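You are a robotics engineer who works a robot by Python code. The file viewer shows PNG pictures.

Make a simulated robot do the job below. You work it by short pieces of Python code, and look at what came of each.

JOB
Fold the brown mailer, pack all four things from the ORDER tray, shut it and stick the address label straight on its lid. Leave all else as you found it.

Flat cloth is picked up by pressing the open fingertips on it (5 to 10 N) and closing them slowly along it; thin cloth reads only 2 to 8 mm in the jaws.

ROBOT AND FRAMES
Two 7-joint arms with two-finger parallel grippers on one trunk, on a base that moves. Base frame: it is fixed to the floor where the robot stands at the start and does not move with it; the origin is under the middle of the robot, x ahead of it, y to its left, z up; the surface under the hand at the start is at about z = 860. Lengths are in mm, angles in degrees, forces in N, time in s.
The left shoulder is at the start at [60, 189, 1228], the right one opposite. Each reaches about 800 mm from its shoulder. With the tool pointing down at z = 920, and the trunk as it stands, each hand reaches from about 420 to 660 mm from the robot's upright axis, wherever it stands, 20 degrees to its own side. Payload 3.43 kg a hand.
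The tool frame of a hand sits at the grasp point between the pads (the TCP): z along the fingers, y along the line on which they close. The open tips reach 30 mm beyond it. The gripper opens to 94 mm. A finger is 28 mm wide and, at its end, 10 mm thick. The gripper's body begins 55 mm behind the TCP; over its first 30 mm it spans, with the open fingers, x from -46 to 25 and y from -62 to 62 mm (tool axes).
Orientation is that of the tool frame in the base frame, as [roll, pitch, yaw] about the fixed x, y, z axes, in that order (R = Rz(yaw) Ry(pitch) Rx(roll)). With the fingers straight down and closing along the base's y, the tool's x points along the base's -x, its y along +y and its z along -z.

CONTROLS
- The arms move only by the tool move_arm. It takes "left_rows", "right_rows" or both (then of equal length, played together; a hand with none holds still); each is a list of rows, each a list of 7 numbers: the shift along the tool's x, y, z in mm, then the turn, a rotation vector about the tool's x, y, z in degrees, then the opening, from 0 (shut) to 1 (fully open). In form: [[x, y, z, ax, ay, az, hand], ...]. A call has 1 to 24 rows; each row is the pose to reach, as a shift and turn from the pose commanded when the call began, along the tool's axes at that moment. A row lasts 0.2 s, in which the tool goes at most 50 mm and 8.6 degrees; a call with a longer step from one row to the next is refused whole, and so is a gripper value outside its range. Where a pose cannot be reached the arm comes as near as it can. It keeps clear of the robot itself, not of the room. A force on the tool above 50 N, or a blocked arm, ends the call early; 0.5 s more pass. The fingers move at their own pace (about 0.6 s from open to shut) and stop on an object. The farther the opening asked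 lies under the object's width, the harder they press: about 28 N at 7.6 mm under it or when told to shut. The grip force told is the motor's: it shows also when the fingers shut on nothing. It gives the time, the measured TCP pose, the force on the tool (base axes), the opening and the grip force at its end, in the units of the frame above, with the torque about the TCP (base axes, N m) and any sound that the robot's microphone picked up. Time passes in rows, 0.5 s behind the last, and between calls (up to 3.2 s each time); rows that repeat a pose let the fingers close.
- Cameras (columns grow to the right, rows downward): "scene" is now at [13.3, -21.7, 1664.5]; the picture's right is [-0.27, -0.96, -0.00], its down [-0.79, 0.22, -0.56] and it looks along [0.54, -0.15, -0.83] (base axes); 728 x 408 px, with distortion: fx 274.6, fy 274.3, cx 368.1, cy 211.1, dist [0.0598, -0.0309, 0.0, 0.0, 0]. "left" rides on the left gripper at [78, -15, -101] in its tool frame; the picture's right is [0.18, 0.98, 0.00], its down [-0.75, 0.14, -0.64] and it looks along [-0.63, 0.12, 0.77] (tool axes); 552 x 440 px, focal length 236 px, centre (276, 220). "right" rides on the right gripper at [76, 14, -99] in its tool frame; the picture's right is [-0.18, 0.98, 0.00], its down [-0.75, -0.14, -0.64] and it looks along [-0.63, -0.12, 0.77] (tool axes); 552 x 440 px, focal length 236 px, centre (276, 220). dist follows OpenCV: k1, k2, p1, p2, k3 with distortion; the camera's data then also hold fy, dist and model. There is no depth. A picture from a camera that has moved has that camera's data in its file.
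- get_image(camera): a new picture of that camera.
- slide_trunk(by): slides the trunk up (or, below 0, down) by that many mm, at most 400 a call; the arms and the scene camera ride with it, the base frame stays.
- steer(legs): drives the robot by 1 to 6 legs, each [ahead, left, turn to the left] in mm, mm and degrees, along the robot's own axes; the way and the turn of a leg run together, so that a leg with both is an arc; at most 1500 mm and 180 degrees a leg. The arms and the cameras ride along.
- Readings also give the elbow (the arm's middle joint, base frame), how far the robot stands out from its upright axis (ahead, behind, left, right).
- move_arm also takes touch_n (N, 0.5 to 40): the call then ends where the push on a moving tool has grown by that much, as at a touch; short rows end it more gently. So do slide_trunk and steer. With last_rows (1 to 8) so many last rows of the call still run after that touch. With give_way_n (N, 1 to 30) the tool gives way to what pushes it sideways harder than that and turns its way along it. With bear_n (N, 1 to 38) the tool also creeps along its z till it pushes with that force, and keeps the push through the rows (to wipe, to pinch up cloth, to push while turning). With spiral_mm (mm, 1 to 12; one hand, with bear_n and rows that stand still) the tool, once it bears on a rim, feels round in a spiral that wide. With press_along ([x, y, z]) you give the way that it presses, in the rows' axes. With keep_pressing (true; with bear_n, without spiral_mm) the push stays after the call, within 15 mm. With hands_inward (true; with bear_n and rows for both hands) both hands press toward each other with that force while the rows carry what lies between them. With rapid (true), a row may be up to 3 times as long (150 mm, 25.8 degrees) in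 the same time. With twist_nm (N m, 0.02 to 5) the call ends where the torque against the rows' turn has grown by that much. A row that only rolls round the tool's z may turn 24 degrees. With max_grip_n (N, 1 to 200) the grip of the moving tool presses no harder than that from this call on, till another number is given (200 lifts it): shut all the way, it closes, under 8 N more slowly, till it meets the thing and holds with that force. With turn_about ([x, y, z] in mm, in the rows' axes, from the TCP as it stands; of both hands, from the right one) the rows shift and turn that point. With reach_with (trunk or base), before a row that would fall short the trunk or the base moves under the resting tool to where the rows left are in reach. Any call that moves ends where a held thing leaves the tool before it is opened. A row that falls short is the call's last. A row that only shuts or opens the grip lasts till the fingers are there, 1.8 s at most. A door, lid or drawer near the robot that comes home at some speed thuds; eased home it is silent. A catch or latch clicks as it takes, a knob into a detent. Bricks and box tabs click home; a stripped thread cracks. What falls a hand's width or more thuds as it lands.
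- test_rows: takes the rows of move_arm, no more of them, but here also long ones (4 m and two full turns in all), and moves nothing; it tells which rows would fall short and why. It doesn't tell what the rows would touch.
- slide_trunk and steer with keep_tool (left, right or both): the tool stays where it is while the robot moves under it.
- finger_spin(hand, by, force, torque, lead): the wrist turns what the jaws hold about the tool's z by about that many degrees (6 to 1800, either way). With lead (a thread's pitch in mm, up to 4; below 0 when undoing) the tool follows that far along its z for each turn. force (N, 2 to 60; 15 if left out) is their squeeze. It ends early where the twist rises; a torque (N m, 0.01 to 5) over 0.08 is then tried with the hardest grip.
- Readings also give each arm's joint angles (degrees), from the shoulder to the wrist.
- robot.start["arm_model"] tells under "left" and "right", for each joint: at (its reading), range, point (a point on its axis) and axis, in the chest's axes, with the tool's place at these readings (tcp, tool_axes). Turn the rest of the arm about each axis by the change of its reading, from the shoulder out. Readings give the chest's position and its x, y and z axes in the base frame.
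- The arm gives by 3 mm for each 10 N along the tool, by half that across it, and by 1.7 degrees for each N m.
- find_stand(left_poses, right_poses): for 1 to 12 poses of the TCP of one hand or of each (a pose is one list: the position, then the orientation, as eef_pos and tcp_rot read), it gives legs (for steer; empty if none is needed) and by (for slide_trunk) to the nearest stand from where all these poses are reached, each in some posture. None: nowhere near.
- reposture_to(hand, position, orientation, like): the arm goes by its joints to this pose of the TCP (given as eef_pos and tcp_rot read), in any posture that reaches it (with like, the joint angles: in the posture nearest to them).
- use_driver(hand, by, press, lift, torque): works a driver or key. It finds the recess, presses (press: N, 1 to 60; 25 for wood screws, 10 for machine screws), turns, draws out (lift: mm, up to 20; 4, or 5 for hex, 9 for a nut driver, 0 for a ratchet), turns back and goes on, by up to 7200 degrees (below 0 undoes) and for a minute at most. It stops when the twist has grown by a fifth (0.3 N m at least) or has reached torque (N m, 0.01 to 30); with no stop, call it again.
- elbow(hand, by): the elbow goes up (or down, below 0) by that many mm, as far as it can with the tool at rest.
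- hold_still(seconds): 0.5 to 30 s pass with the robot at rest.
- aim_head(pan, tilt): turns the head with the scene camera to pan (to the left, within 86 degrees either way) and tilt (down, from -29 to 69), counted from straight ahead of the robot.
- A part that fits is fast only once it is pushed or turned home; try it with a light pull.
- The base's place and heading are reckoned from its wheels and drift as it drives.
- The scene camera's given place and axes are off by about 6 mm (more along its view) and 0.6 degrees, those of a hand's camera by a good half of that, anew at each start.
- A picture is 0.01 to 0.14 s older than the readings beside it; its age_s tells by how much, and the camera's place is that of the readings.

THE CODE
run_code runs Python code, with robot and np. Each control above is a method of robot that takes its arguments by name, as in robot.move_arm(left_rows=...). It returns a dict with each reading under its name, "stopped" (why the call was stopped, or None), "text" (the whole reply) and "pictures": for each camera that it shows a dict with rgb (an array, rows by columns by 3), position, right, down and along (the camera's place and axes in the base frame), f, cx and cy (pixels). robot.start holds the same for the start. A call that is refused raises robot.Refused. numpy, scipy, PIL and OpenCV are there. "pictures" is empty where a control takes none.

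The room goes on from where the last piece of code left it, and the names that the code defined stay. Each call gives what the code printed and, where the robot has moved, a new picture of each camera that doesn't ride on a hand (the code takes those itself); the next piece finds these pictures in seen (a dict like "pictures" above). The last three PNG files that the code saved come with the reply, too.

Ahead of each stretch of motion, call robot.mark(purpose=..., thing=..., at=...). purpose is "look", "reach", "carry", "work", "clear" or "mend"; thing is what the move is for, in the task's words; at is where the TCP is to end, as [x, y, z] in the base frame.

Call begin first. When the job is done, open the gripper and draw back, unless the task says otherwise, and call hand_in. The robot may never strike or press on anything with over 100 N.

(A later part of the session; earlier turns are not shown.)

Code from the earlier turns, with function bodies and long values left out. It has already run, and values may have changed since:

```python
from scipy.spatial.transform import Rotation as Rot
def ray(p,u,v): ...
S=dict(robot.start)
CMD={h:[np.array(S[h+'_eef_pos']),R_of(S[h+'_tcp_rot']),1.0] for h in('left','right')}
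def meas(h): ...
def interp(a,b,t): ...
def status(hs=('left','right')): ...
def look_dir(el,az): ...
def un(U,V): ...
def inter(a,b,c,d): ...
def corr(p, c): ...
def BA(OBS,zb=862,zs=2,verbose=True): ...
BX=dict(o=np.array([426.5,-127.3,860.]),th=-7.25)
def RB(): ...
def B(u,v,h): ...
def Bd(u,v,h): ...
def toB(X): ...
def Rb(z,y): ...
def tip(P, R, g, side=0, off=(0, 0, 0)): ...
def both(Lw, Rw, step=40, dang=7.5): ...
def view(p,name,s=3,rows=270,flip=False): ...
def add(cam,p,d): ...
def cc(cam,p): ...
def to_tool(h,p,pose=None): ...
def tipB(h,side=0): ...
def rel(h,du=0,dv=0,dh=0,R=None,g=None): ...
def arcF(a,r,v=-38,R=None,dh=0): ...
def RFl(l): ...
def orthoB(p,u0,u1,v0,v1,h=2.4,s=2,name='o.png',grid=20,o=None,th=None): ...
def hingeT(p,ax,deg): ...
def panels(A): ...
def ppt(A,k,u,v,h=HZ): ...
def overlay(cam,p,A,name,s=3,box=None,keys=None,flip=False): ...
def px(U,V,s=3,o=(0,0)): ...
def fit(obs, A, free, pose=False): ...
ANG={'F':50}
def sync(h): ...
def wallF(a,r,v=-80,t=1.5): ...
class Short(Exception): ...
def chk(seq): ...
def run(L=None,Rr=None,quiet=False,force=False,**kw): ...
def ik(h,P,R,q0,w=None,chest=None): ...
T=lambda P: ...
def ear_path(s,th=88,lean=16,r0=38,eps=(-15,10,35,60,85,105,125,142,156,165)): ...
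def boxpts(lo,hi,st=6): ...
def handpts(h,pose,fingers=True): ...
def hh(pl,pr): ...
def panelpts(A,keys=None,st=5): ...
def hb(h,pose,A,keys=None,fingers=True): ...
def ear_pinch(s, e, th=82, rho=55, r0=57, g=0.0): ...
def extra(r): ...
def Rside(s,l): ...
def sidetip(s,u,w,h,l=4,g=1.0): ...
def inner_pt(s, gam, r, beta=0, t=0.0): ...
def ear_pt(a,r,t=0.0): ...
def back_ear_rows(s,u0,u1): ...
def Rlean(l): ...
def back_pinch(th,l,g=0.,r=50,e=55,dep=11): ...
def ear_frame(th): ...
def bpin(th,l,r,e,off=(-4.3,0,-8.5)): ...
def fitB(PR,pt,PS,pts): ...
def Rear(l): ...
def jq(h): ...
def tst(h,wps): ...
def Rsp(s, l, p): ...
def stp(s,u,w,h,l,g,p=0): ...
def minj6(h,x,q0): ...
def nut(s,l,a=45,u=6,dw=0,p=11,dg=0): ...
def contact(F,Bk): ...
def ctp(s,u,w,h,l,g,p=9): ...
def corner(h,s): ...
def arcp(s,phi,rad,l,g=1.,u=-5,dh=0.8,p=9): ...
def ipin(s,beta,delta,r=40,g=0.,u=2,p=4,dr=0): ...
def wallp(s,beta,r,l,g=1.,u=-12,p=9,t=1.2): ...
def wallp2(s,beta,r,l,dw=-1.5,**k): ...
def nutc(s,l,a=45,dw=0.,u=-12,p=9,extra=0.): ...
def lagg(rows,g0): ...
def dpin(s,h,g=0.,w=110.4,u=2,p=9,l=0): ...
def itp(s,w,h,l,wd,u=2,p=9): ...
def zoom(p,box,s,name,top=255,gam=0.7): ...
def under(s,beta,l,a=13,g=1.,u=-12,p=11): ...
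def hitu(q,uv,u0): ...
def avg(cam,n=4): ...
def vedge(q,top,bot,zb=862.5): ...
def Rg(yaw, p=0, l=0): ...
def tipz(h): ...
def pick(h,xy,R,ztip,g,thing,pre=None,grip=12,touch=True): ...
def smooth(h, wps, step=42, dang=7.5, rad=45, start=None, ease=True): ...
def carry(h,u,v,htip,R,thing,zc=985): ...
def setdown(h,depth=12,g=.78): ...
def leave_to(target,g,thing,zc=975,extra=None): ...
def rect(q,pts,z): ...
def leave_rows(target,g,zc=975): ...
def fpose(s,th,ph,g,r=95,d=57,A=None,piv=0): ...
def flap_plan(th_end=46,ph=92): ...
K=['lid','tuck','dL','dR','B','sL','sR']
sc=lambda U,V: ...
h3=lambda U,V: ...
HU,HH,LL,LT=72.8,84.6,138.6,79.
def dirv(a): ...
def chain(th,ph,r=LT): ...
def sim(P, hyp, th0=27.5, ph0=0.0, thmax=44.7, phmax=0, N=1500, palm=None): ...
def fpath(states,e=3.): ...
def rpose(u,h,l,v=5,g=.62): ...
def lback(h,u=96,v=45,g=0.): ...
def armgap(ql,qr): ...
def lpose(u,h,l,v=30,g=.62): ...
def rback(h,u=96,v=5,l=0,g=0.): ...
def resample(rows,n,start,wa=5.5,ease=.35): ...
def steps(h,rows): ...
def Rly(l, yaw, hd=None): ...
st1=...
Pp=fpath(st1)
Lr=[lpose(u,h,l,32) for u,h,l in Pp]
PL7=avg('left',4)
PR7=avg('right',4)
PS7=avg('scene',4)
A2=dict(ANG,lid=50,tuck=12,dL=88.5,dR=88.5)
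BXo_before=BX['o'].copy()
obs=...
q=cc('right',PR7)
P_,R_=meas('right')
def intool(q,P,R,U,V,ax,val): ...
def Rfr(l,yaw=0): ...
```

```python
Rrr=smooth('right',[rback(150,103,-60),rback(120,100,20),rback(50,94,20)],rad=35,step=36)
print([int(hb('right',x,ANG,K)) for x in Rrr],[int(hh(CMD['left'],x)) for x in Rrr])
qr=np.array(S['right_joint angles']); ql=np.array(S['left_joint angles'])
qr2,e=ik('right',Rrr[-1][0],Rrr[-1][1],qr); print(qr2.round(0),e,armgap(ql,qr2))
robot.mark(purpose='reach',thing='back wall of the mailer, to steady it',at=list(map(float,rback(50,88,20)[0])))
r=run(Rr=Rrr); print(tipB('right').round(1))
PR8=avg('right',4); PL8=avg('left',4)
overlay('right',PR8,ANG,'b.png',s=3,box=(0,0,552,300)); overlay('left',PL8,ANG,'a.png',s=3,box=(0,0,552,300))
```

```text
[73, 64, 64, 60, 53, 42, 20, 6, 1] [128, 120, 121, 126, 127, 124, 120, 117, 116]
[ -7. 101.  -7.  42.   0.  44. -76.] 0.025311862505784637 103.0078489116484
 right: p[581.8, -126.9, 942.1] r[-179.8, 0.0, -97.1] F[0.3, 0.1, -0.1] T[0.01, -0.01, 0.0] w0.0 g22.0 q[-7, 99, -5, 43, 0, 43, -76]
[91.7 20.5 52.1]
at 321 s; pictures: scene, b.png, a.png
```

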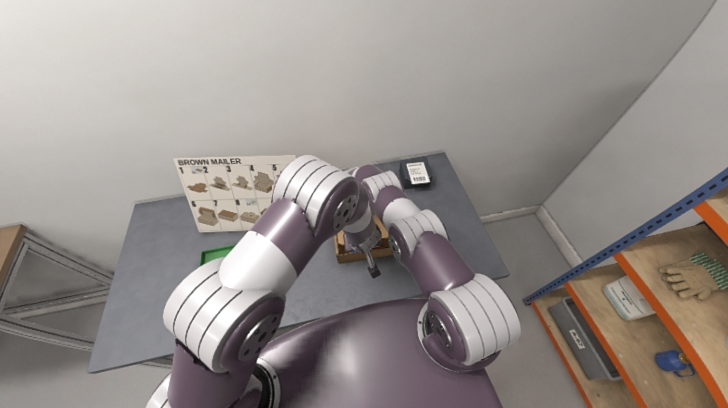

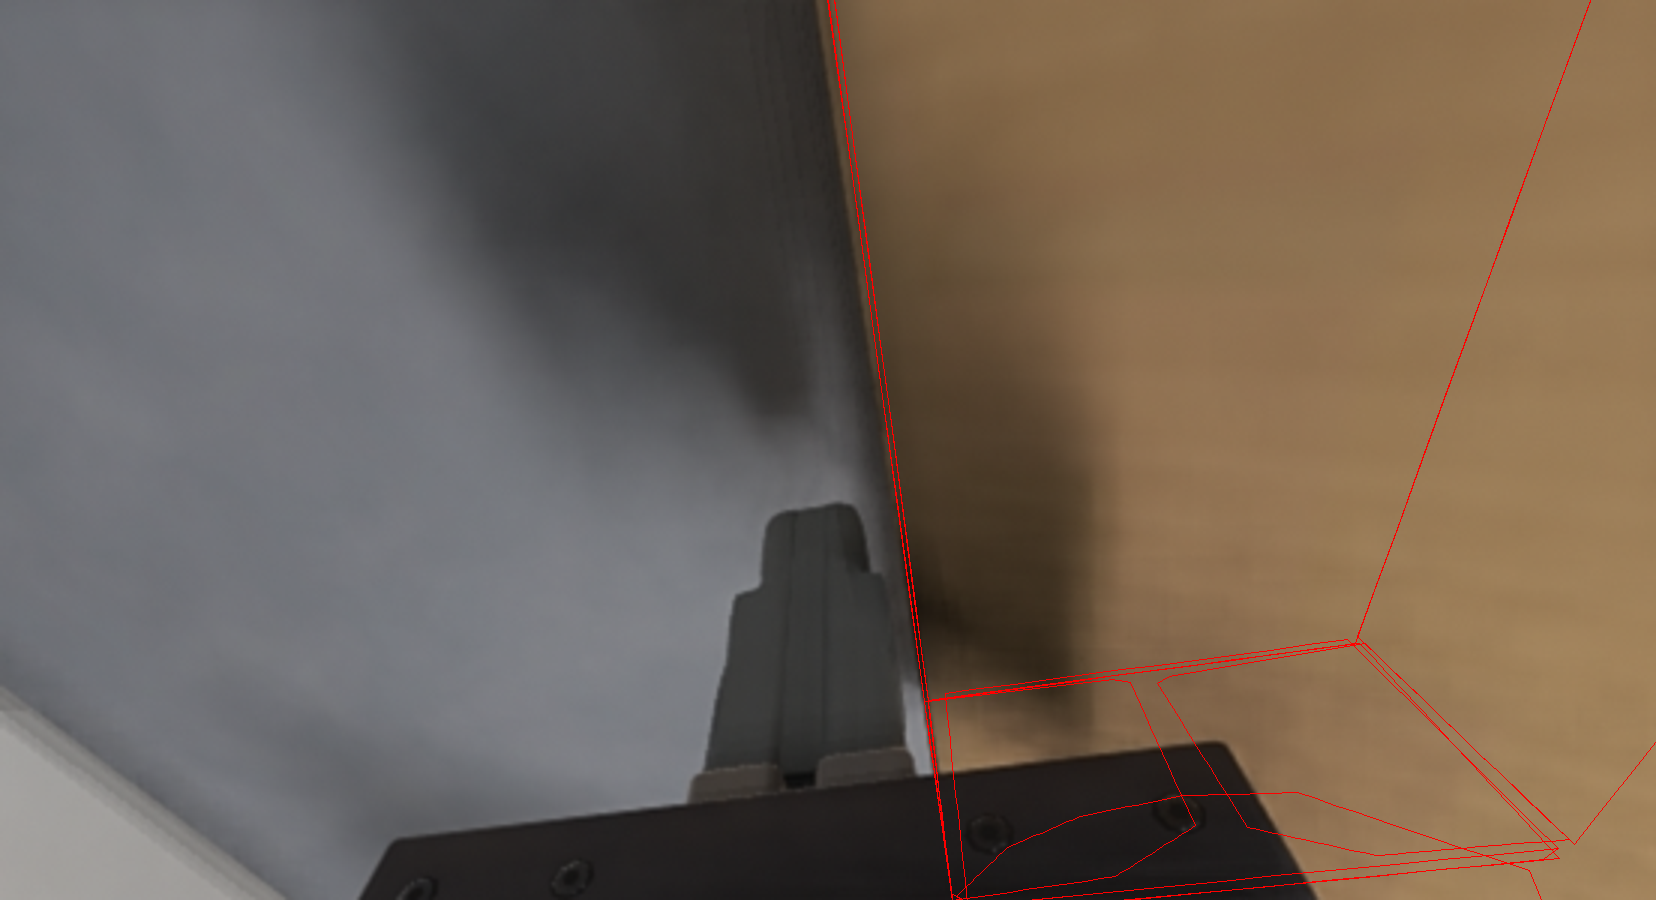

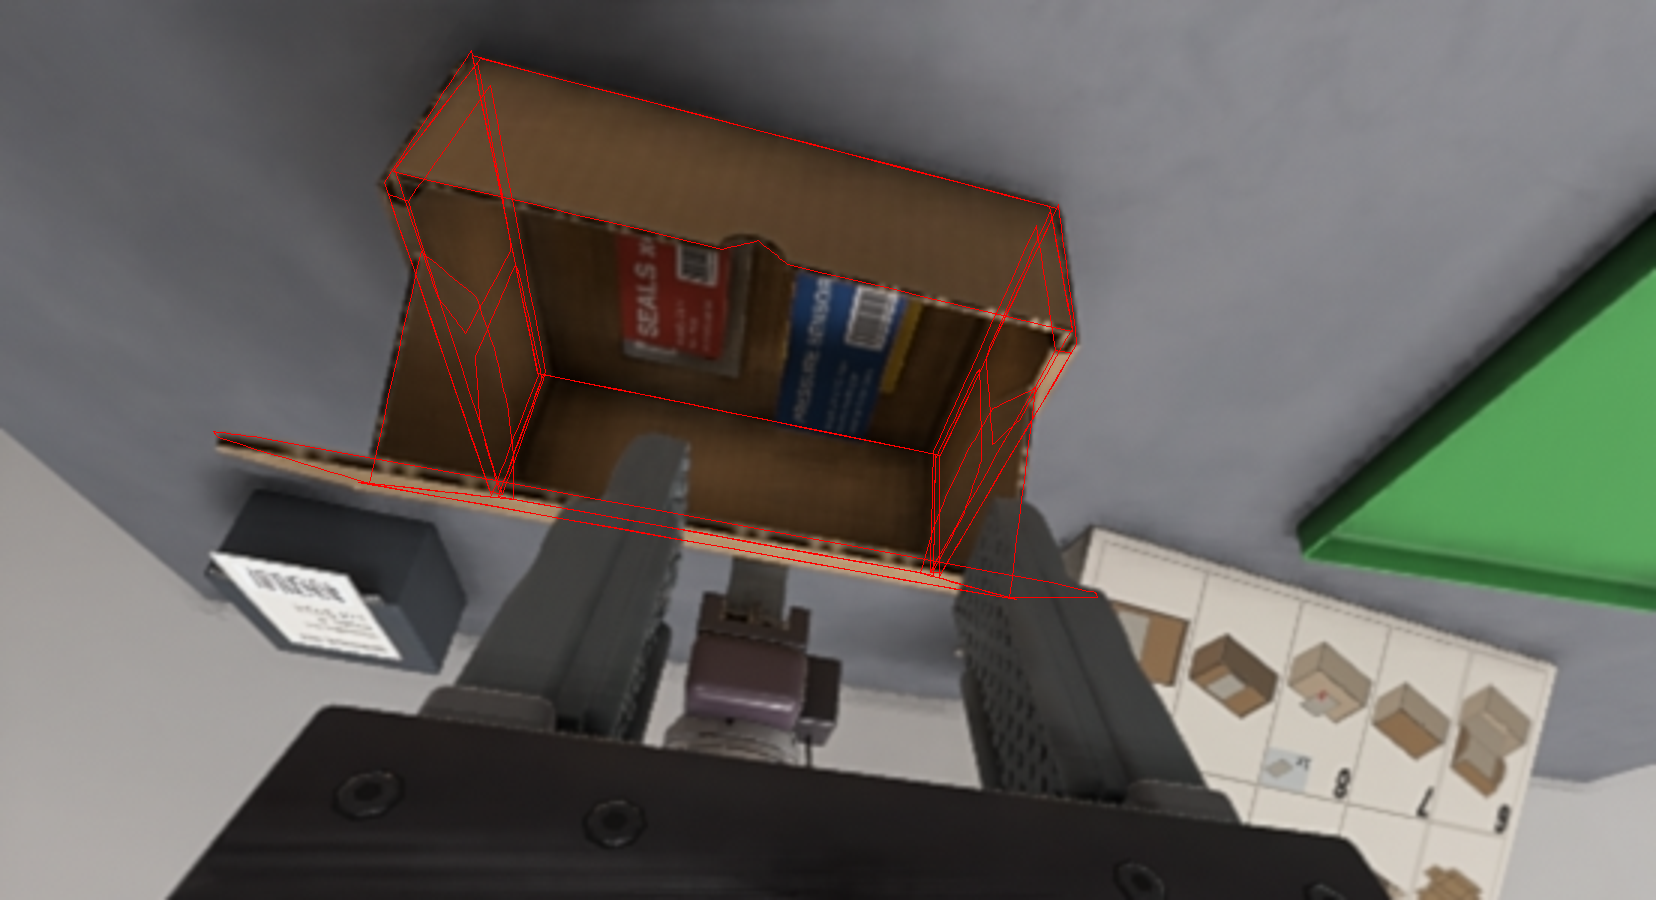

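```python
def lpose(u,h,l,v=27,g=.62): return tip(B(u,v,h),Rfr(l),g)
def polar(a,c,l,e=2.8):
    T=np.array([HU,HH])+(217.3-c)*dirv(a); b=np.array([np.cos(np.radians(l)),np.sin(np.radians(l))]); return np.r_[T-e*b,l]
c=CMD['left']; t0=toB(c[0]+c[1]@[0,0,30]); print(t0.round(1),polar(54.3,0,23).round(1))
rb=rel('right',-3.5,0,0)
robot.mark(purpose='reach',thing='back wall of the mailer, to steady it',at=list(map(float,rb[0])))
r=run(Rr=[rel('right',-1.8,0,0),rb],touch_n=5); print(r['stopped'],tipB('right').round(1))
off=np.r_[t0[[0,2]]-polar(54.3,0,23)[:2],0]; print(off)
seq=[(54.5,1.5,27),(54.9,3.5,31.5),(55.4,6,36),(56.2,8.5,39.5),(57.5,11.5,42),(59.3,14.5,42),(61.5,18,42),(64,22,42),(66,25.5,42)]
Pp=[polar(*s)+off*(1-i/len(seq)) for i,s in enumerate(seq)]; Lr=[lpose(u,h,l,t0[1]) for u,h,l in Pp]; print(steps('left',Lr))
robot.mark(purpose='work',thing='tuck flap of the mailer lid',at=list(map(float,Lr[-1][0])))
r=run(L=Lr,touch_n=28); print(tipB('left').round(1),np.round(Pp[-1],1)); status(['right'])
PL9=avg('left',4); PR9=avg('right',4); PS9=avg('scene',4)
A2=dict(ANG,lid=48,tuck=55)
overlay('left',PL9,A2,'a.png',s=3,box=(0,0,552,300)); overlay('right',PR9,A2,'b.png',s=3,box=(0,0,552,300)); overlay('scene',PS9,A2,'c.png',s=10,box=(310,195,430,295))
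```

```text
[-104.2   27.   210.3] [-106.2  210.3   23. ]
 right: p[579.9, -128.4, 940.6] r[-179.7, 0.1, -97.1] F[-1.5, -0.2, 0.0] T[0.02, 0.0, 0.01] w0.0 g22.0 q[-7, 98, -4, 44, 0, 41, -76]
None [90.  18.8 50.6]
[2.02452579 0.03477319 0.        ]
(np.float64(4.5), 10)
 left: p[365.2, -92.1, 1044.1] r[-179.7, 42.2, 173.2] F[-2.3, 3.0, 3.0] T[0.04, 0.0, 0.09] w58.0 g0.1 q[-58, 32, 68, 71, -121, 37, 169]
[-107.5   28.4  161.9] [-104.3  160.7   42. ]
 right: p[582.2, -129.4, 943.7] r[-179.5, 0.3, -97.1] F[5.3, -2.0, 0.9] T[0.0, 0.03, -0.01] w0.0 g21.5 q[-7, 94, 2, 42, 0, 42, -76]
at 324 s; pictures: scene, a.png, b.png, c.png
```

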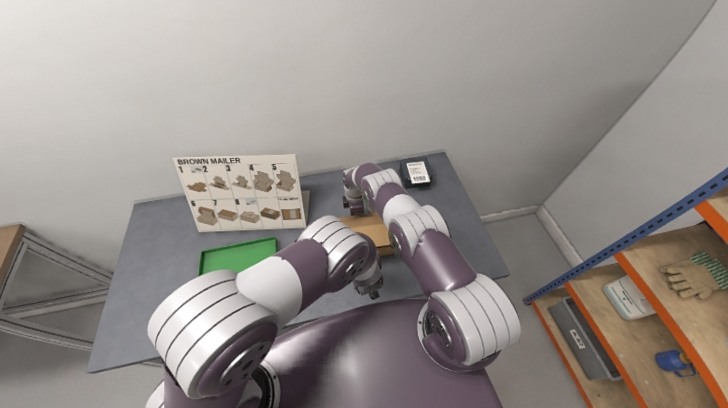

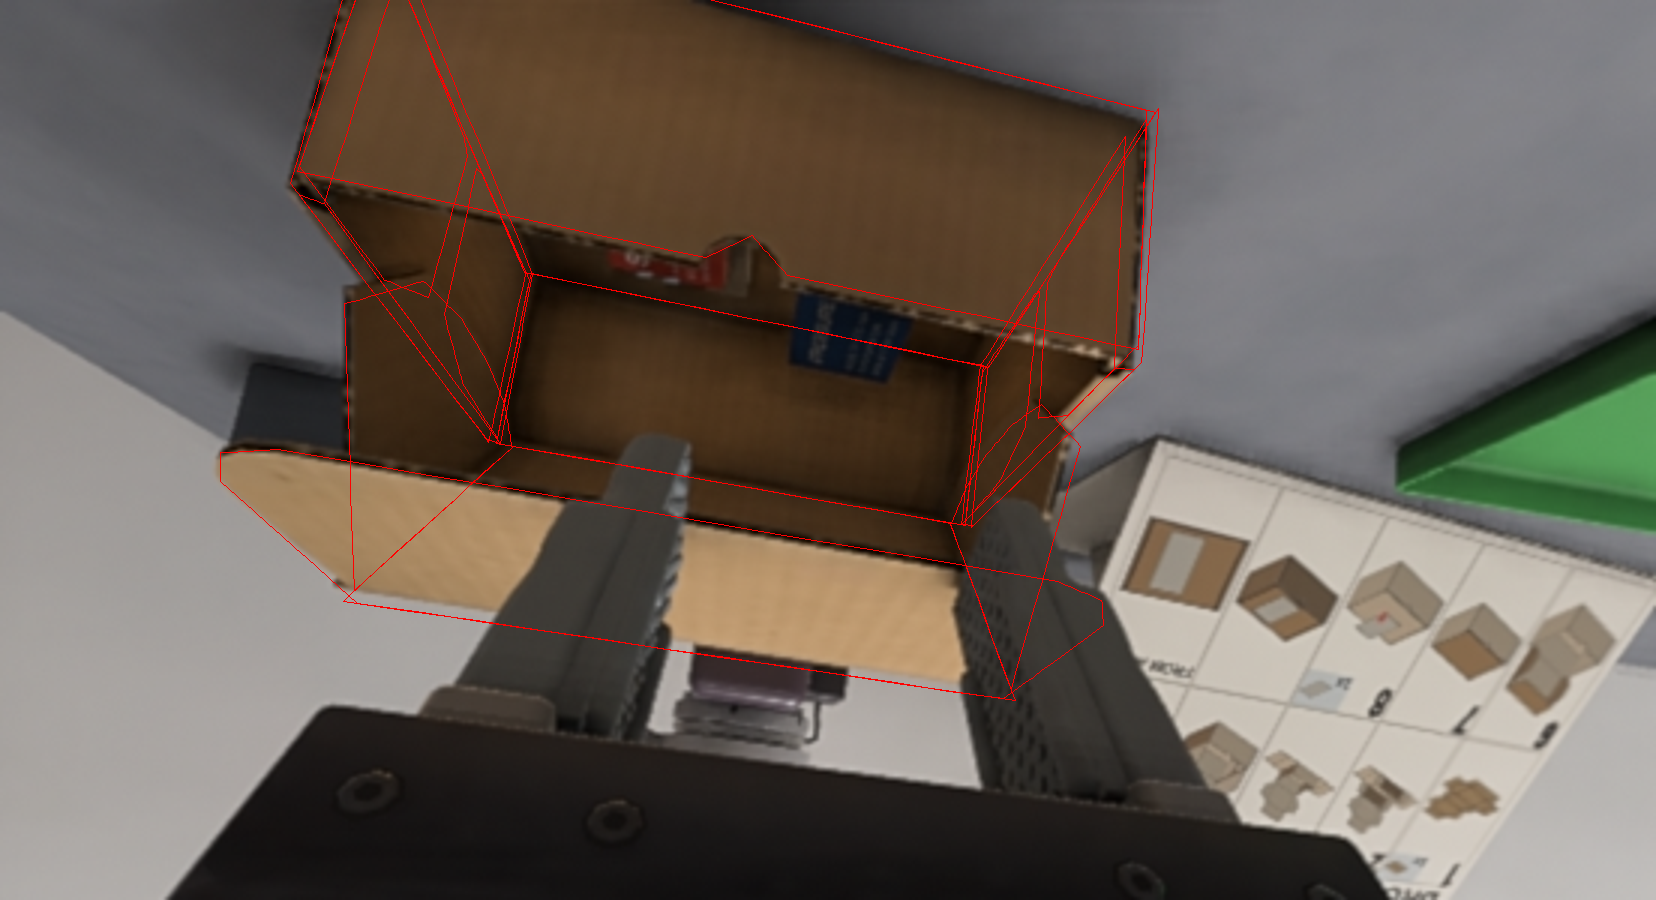

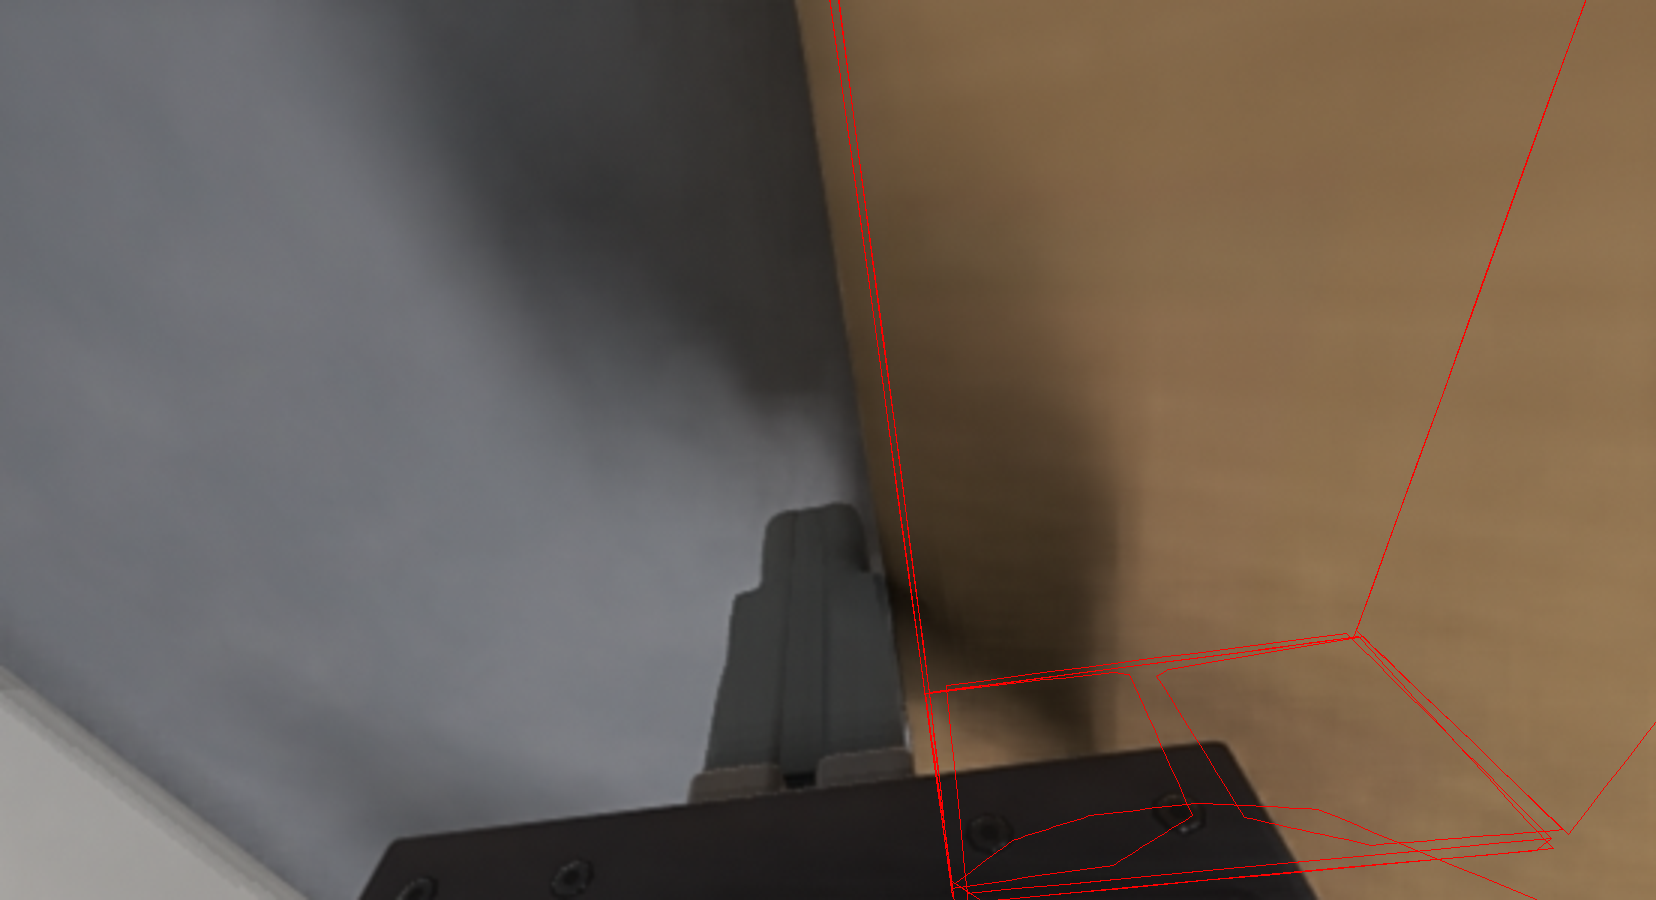

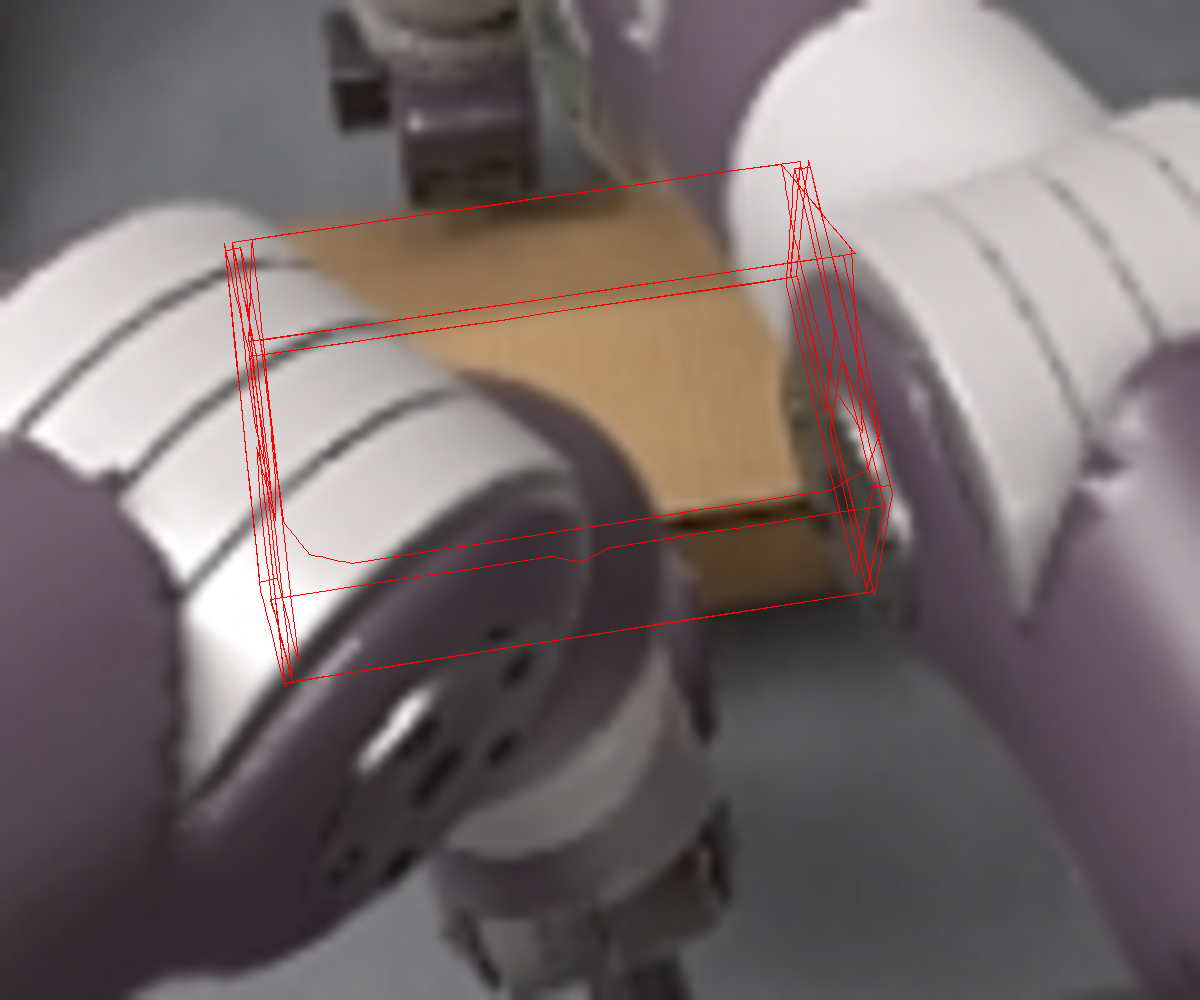

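```python
A2=dict(ANG,lid=51,tuck=48)
obs=[('left',PL9,'F',(-153.4,-109.5),h3(302,181)),('left',PL9,'F',(-153.4,109.5),h3(1131,360)),('left',PL9,'F',(-153.4,-10.7),h3(703,262)),('left',PL9,'F',(-153.4,10.7),h3(783,285)),
     ('left',PL9,'base',(-71,112.5),h3(1148,123)),
     ('left',PL9,'dR',(262,-176),h3(345,288)),('left',PL9,'lid',(293,-102),h3(336,584)),('left',PL9,'tuck',(367,-91),h3(221,453)),('left',PL9,'dL',(262,176),h3(1066,433))]
o1=BX['o'].copy(); th1=BX['th']
fit(obs,A2,['lid','tuck','dL','dR'],pose=True)
print(toB(o1).round(1),ppt(A2,'tuck',372,32).round(1),tipB('left').round(1),tipB('right').round(1))
overlay('left',PL9,A2,'a.png',s=3,box=(0,0,552,300)); overlay('right',PR9,A2,'b.png',s=3,box=(0,0,552,300))
print(armgap(np.array(S['left_joint angles']),np.array(S['right_joint angles'])))
```

```text
{'lid': 50.2, 'tuck': 49.6, 'dL': 90.8, 'dR': 87.2} pose [ 491.7 -137.2  860. ] -7.54 res [ 0.3 -0.7 -0.6 -0.6  0.8  1.4  0.9 -0.4 -0.3  0.7 -0.1  0.8  2.1  1.  -2.3 -1.  -0.1  0.4]
[-3.4  0.8  0. ] [-109.8   32.   163.9] [-111.2   28.3  161.9] [89.  19.8 53.7]
191.11491224826347
at 324 s; pictures: a.png, b.png
```

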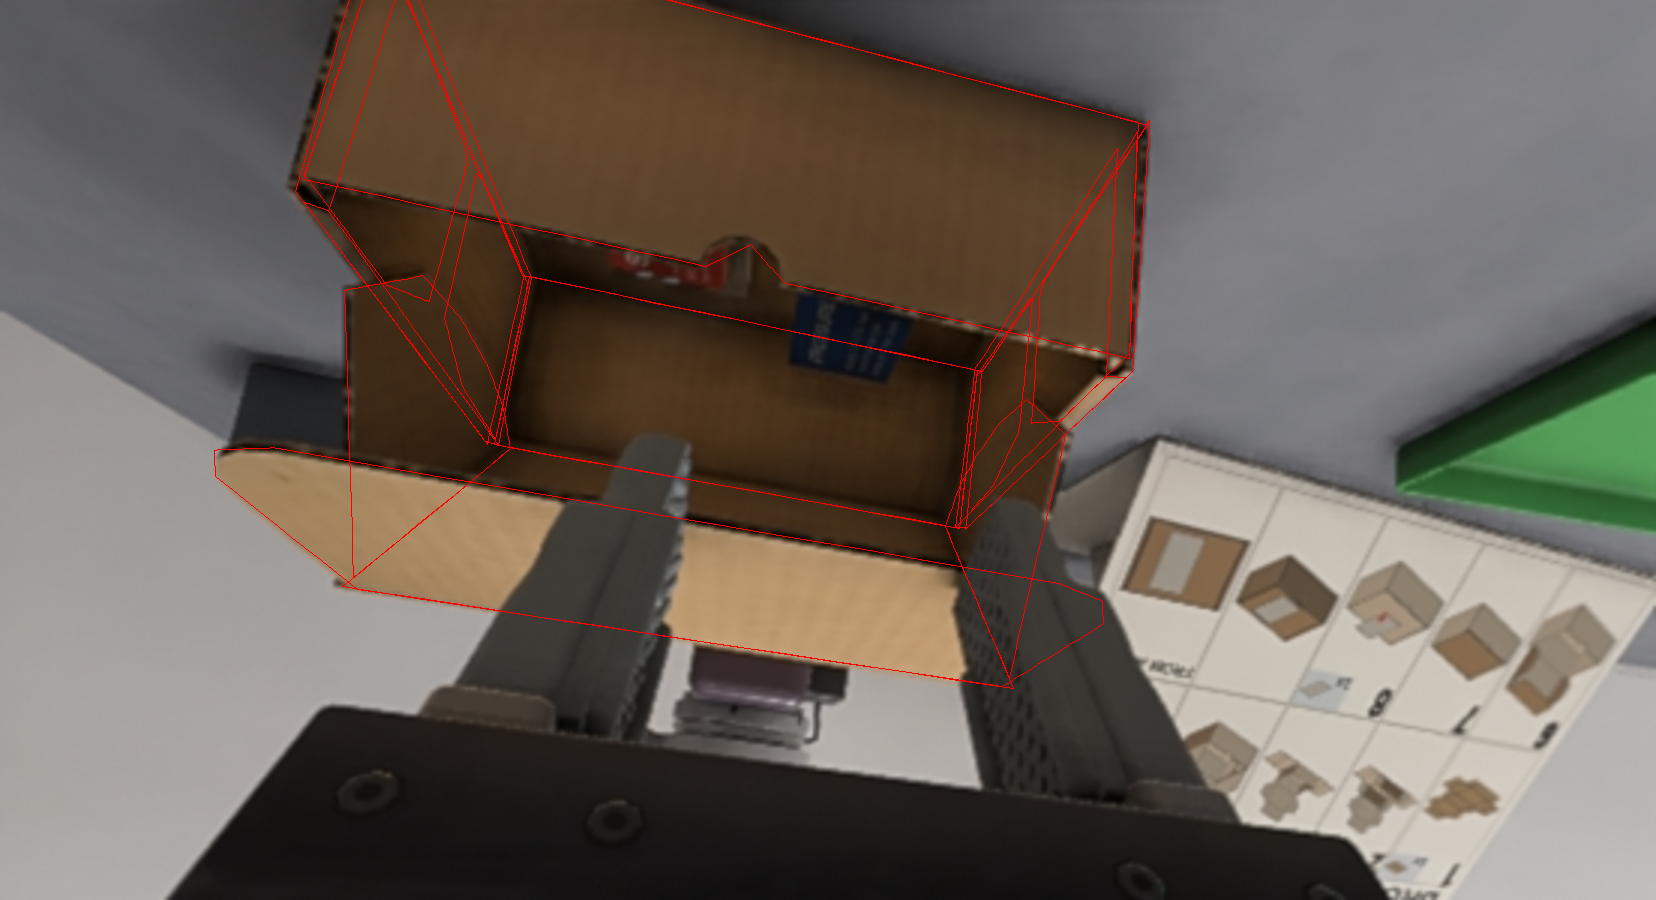

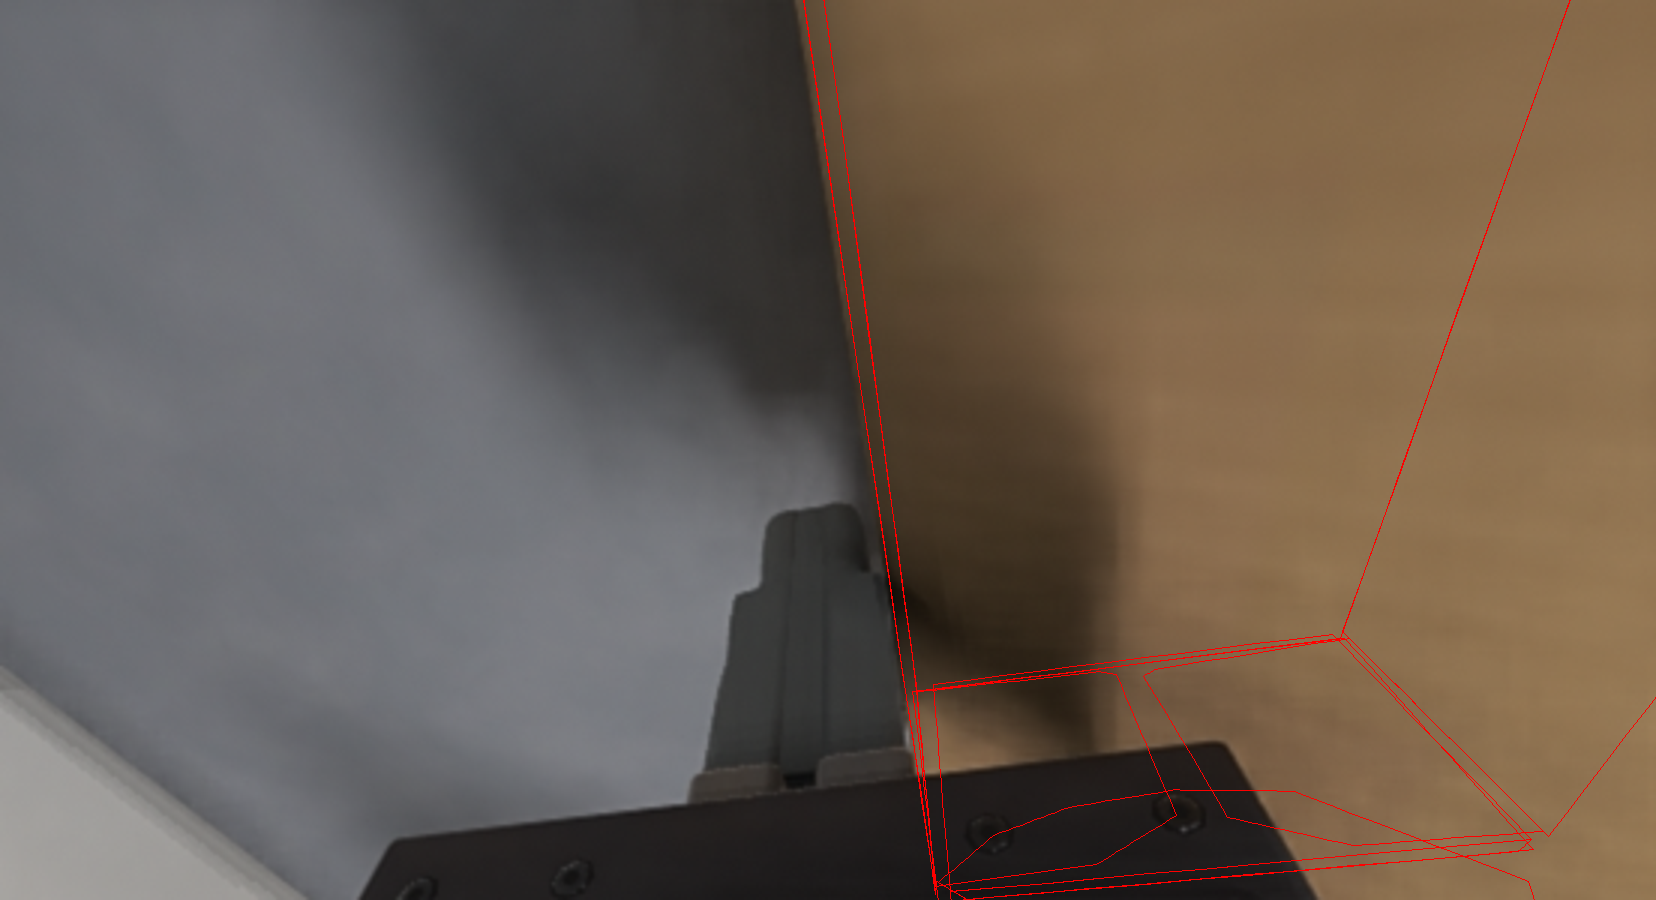

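```python
ANG.update(A2)
c=CMD['left']; t0=toB(c[0]+c[1]@[0,0,30]); p0=np.array(fpath([(49,49.6,42)],e=2.5)[0]); off=np.r_[t0[[0,2]]-p0[:2],0]; print(t0.round(1),off.round(1))
stt=[(48.8,55,42),(48.5,61,42),(48.2,67,41.5),(48,73,41),(47.8,79,40),(47.6,85,38.5),(47.5,91,36.5),(47.5,96.5,34),(47.5,102,31),(47.7,107,28)]
Pp=[np.array(p)+off*(1-.06*i) for i,p in enumerate(fpath(stt,e=2.5))]; Lr=[lpose(u,h,l,t0[1]+.15*i) for i,(u,h,l) in enumerate(Pp)]; print(steps('left',Lr),np.round(Pp,1).T)
print([int(hb('left',x,ANG,['F','sL'])) for x in Lr])
robot.mark(purpose='work',thing='tuck flap of the mailer lid',at=list(map(float,Lr[-1][0])))
r=run(L=Lr,touch_n=15); print(tipB('left').round(1),np.round(Pp[-1],1)); status(['right'])
PL10=avg('left',4); PR10=avg('right',4); PS10=avg('scene',4)
A2=dict(ANG,lid=49,tuck=105)
overlay('left',PL10,A2,'a.png',s=3,box=(0,0,552,300)); overlay('right',PR10,A2,'b.png',s=3,box=(0,0,552,300)); overlay('scene',PS10,A2,'c.png',s=10,box=(310,195,430,295))
```

```text
[-107.9   26.9  160.7] [ 3.9 -1.3  0. ]
(np.float64(3.0), 8) [[-106.2 -103.7 -100.5  -96.6  -92.1  -87.5  -82.9  -78.4  -73.6  -69.1]
 [ 154.1  147.2  140.5  133.9  127.8  122.7  118.5  115.   112.2  109.7]
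 [  42.    42.    41.5   41.    40.    38.5   36.5   34.    31.    28. ]]
[73, 66, 59, 52, 44, 38, 32, 27, 23, 20]
 left: p[412.0, -97.9, 997.5] r[-179.8, 28.0, 172.9] F[-2.3, -1.0, 1.5] T[-0.01, 0.05, -0.01] w58.1 g0.0 q[-47, 45, 58, 60, -107, 18, 144]
[-70.1  28.5 111. ] [-69.1 109.7  28. ]
 right: p[581.5, -129.1, 942.8] r[-179.6, 0.2, -97.1] F[3.4, -0.4, 1.1] T[-0.03, 0.0, -0.08] w0.0 g22.2 q[-7, 92, 5, 40, 0, 42, -76]
at 328 s; pictures: scene, a.png, b.png, c.png
```

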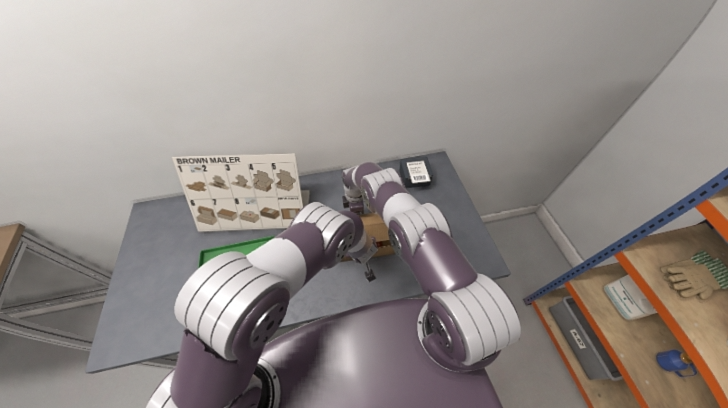

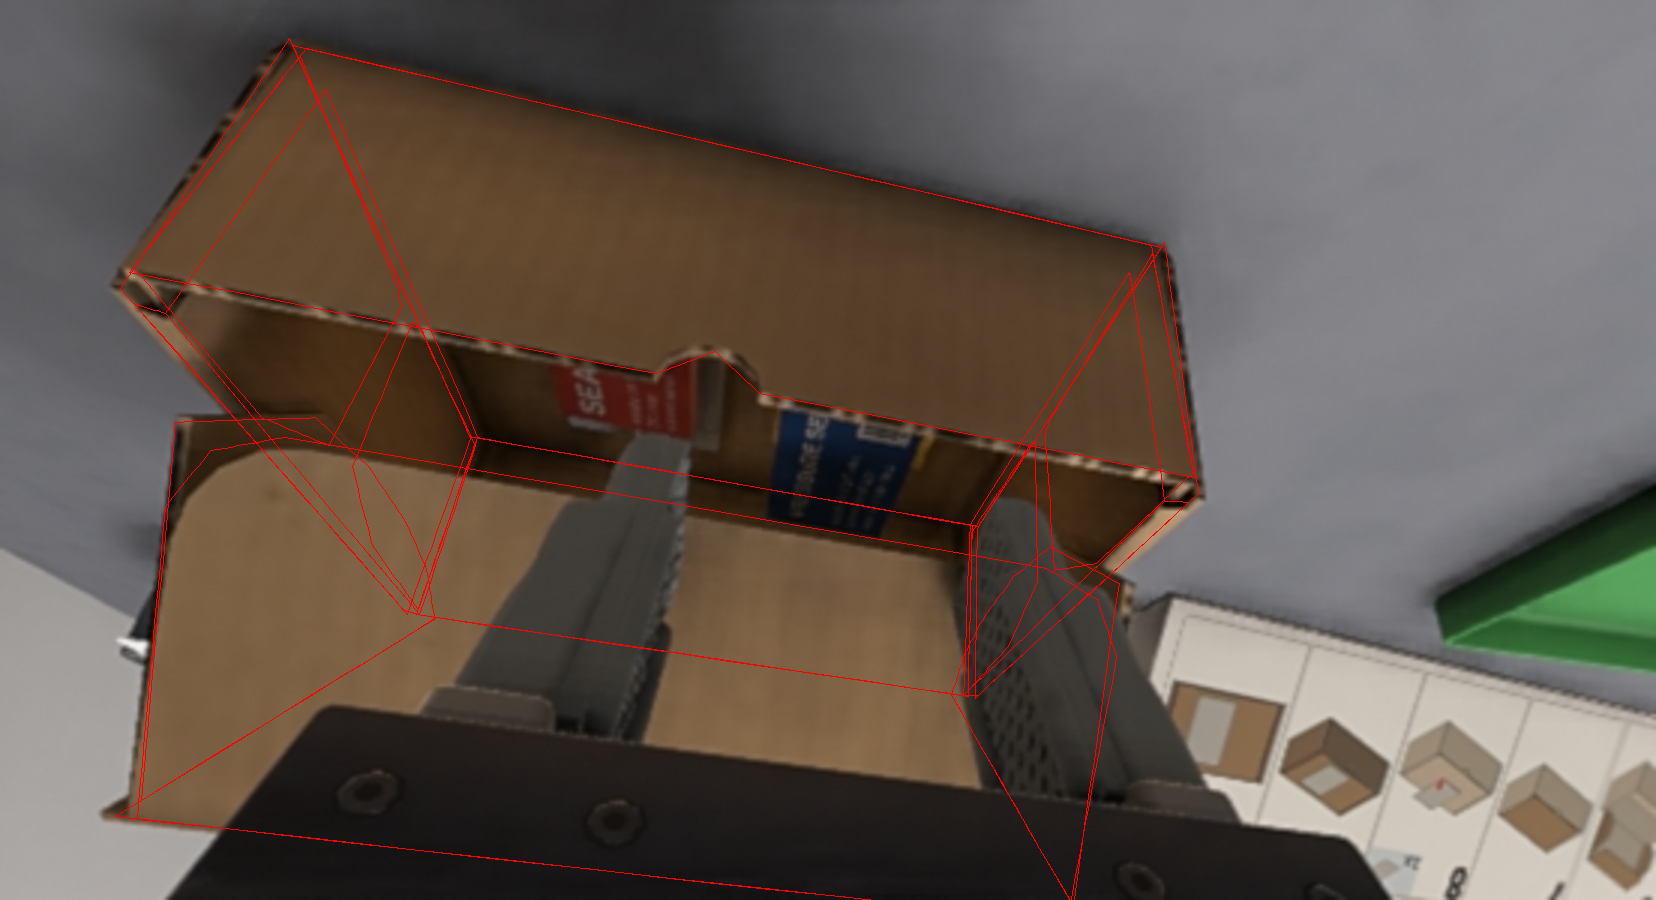

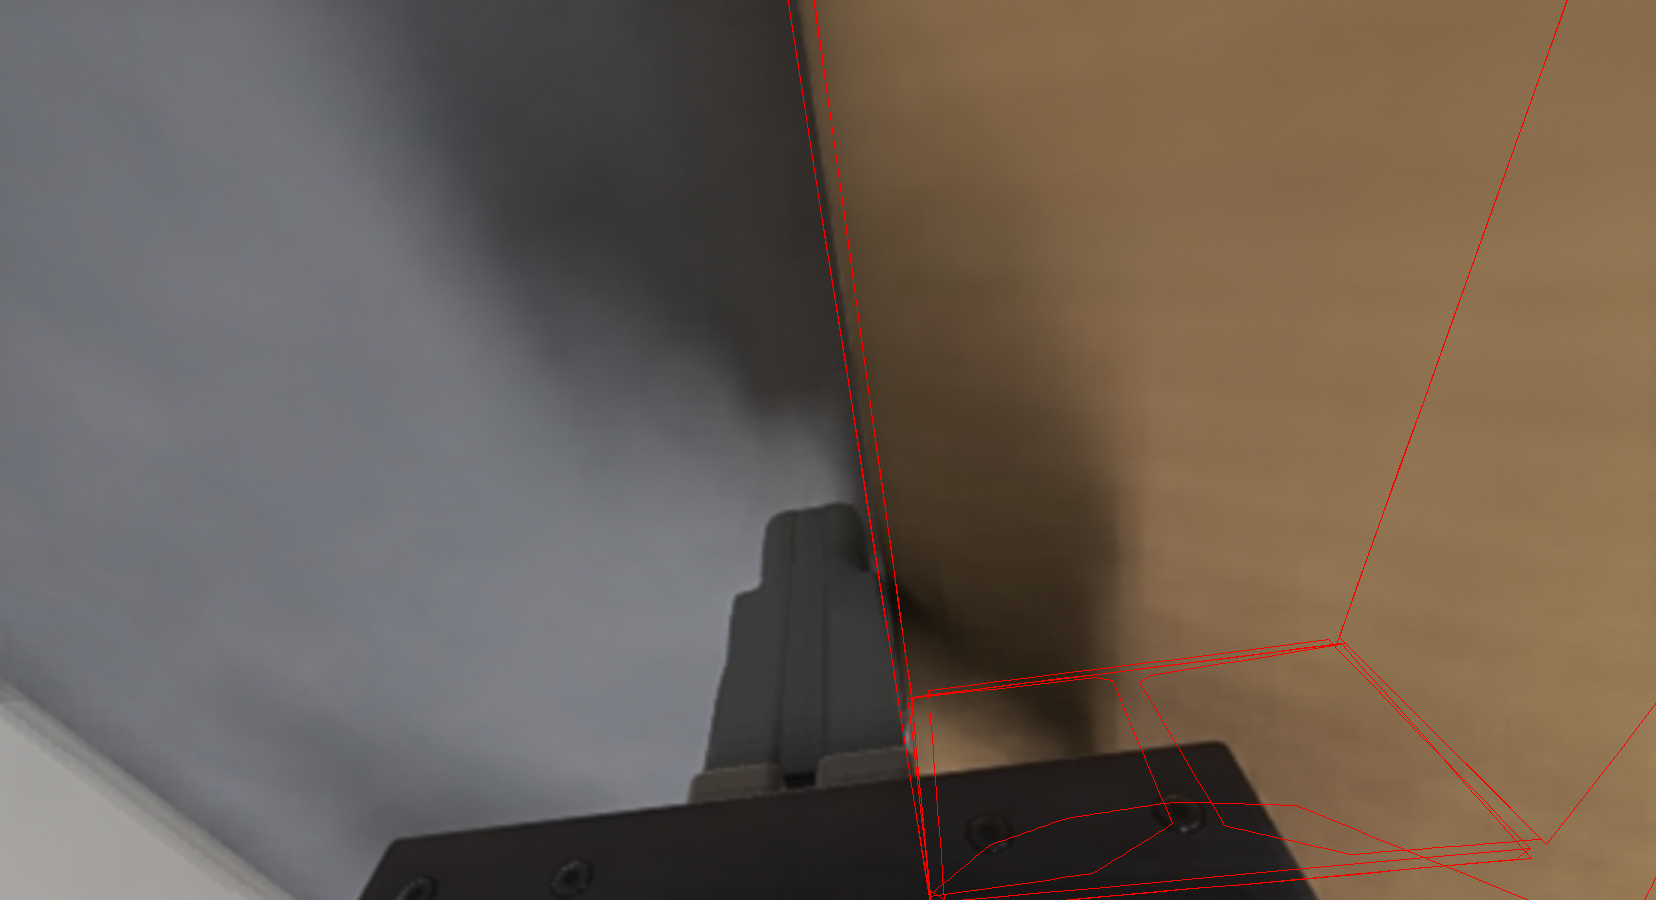

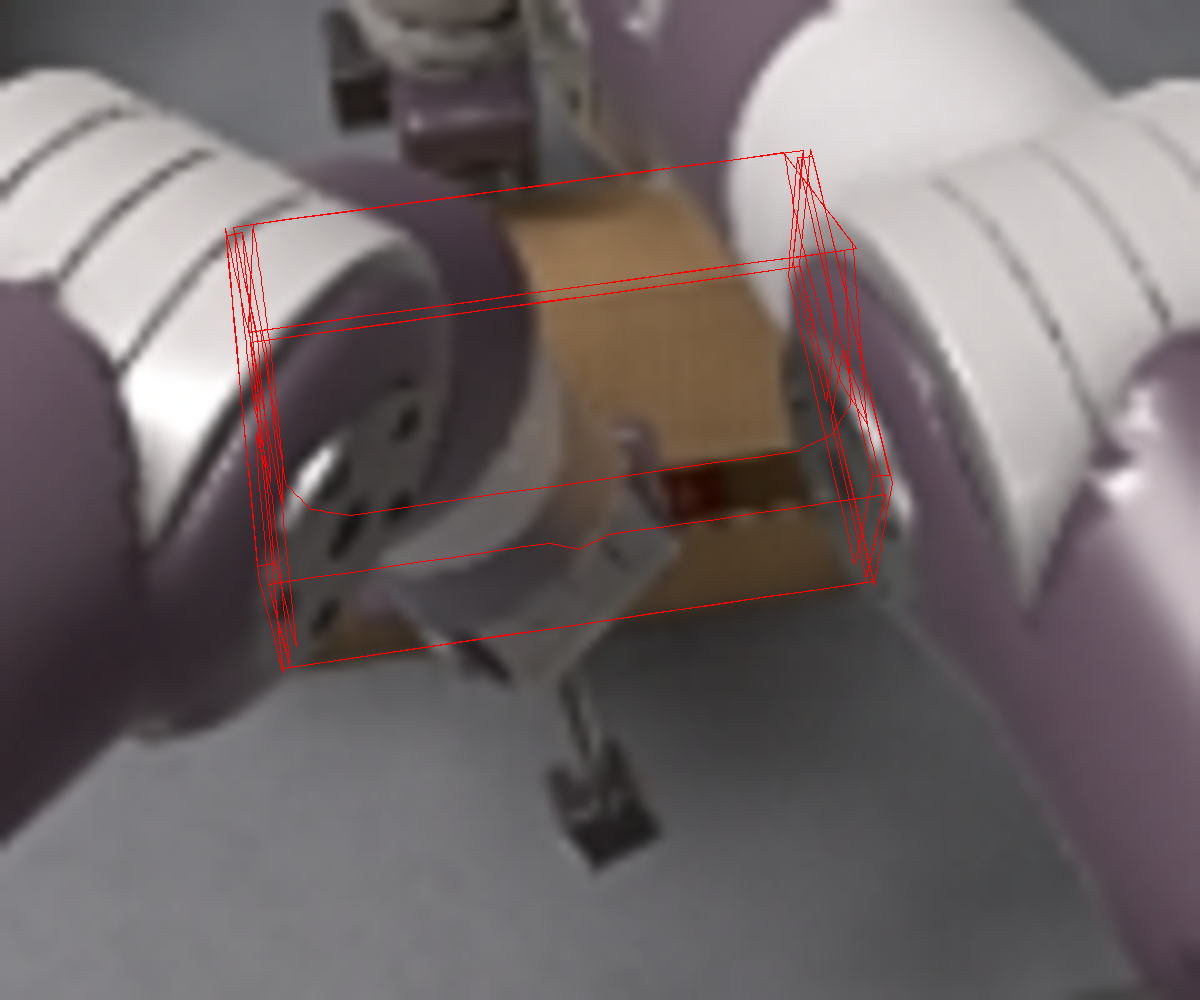

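```python
A2=dict(ANG,lid=48.5,tuck=108)
obs=[('left',PL10,'dR',(262,-176),h3(178,420)),('left',PL10,'lid',(293,-102),h3(106,814)),('left',PL10,'tuck',(372,-78),h3(286,449)),('left',PL10,'tuck',(367,-91),h3(215,466)),('left',PL10,'dL',(262,176),h3(1130,585))]
fit(obs,A2,['lid','tuck','dL','dR']); ANG.update(A2)
print(ppt(A2,'tuck',372,32).round(1),ppt(A2,'F',-153.4,32).round(1))
c=CMD['right']; print(toB(c[0]+c[1]@[0,0,30]).round(1))
dR=[-5,-10,-15,-19,-22,-24.5,-27,-29.5,-32]; dL=[0,0,0,-1,-3,-5.5,-7.5,-9,-10]
Rrr=[rel('right',0,0,d) for d in dR]; Lr=[rel('left',-d*.1,0,d) for d in dL]
robot.mark(purpose='work',thing='mailer lid, guiding its tuck inside the front wall',at=list(map(float,Rrr[-1][0])))
r=run(L=Lr,Rr=Rrr,touch_n=22); print(tipB('left').round(1),tipB('right').round(1))
PL11=avg('left',4); PR11=avg('right',4); PS11=avg('scene',4)
A2=dict(ANG,lid=58,tuck=107)
overlay('left',PL11,A2,'a.png',s=3,box=(0,0,552,300)); overlay('right',PR11,A2,'b.png',s=3,box=(0,0,552,300))
```

```text
{'lid': 48.6, 'tuck': 106.3, 'dL': 88.8, 'dR': 87.6} pose [ 491.7 -137.2  860. ] -7.54 res [-0.3  2.   3.4  2.2  1.4 -1.9  0.2 -3.  -0.2  1.2]
[-64.2  32.  107.6] [-75.6  32.   83.5]
[86.9 21.6 50. ]
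  right off by [ 1.2 -1.4  7.3] mm, 0.3 deg
 left: p[411.6, -98.3, 987.9] r[-179.8, 28.0, 172.9] F[-2.7, 0.4, 1.0] T[-0.02, 0.04, -0.03] w58.0 g0.1 q[-47, 47, 58, 58, -107, 18, 144]
 right: p[581.7, -128.8, 915.3] r[179.8, 0.2, -97.2] F[1.8, -0.8, 8.2] T[0.04, 0.34, -0.02] w0.0 g22.1 q[-7, 103, 0, 30, 0, 47, -76]
[-70.4  28.1 101.4] [88.  20.3 25.3]
at 330 s; pictures: scene, a.png, b.png
```

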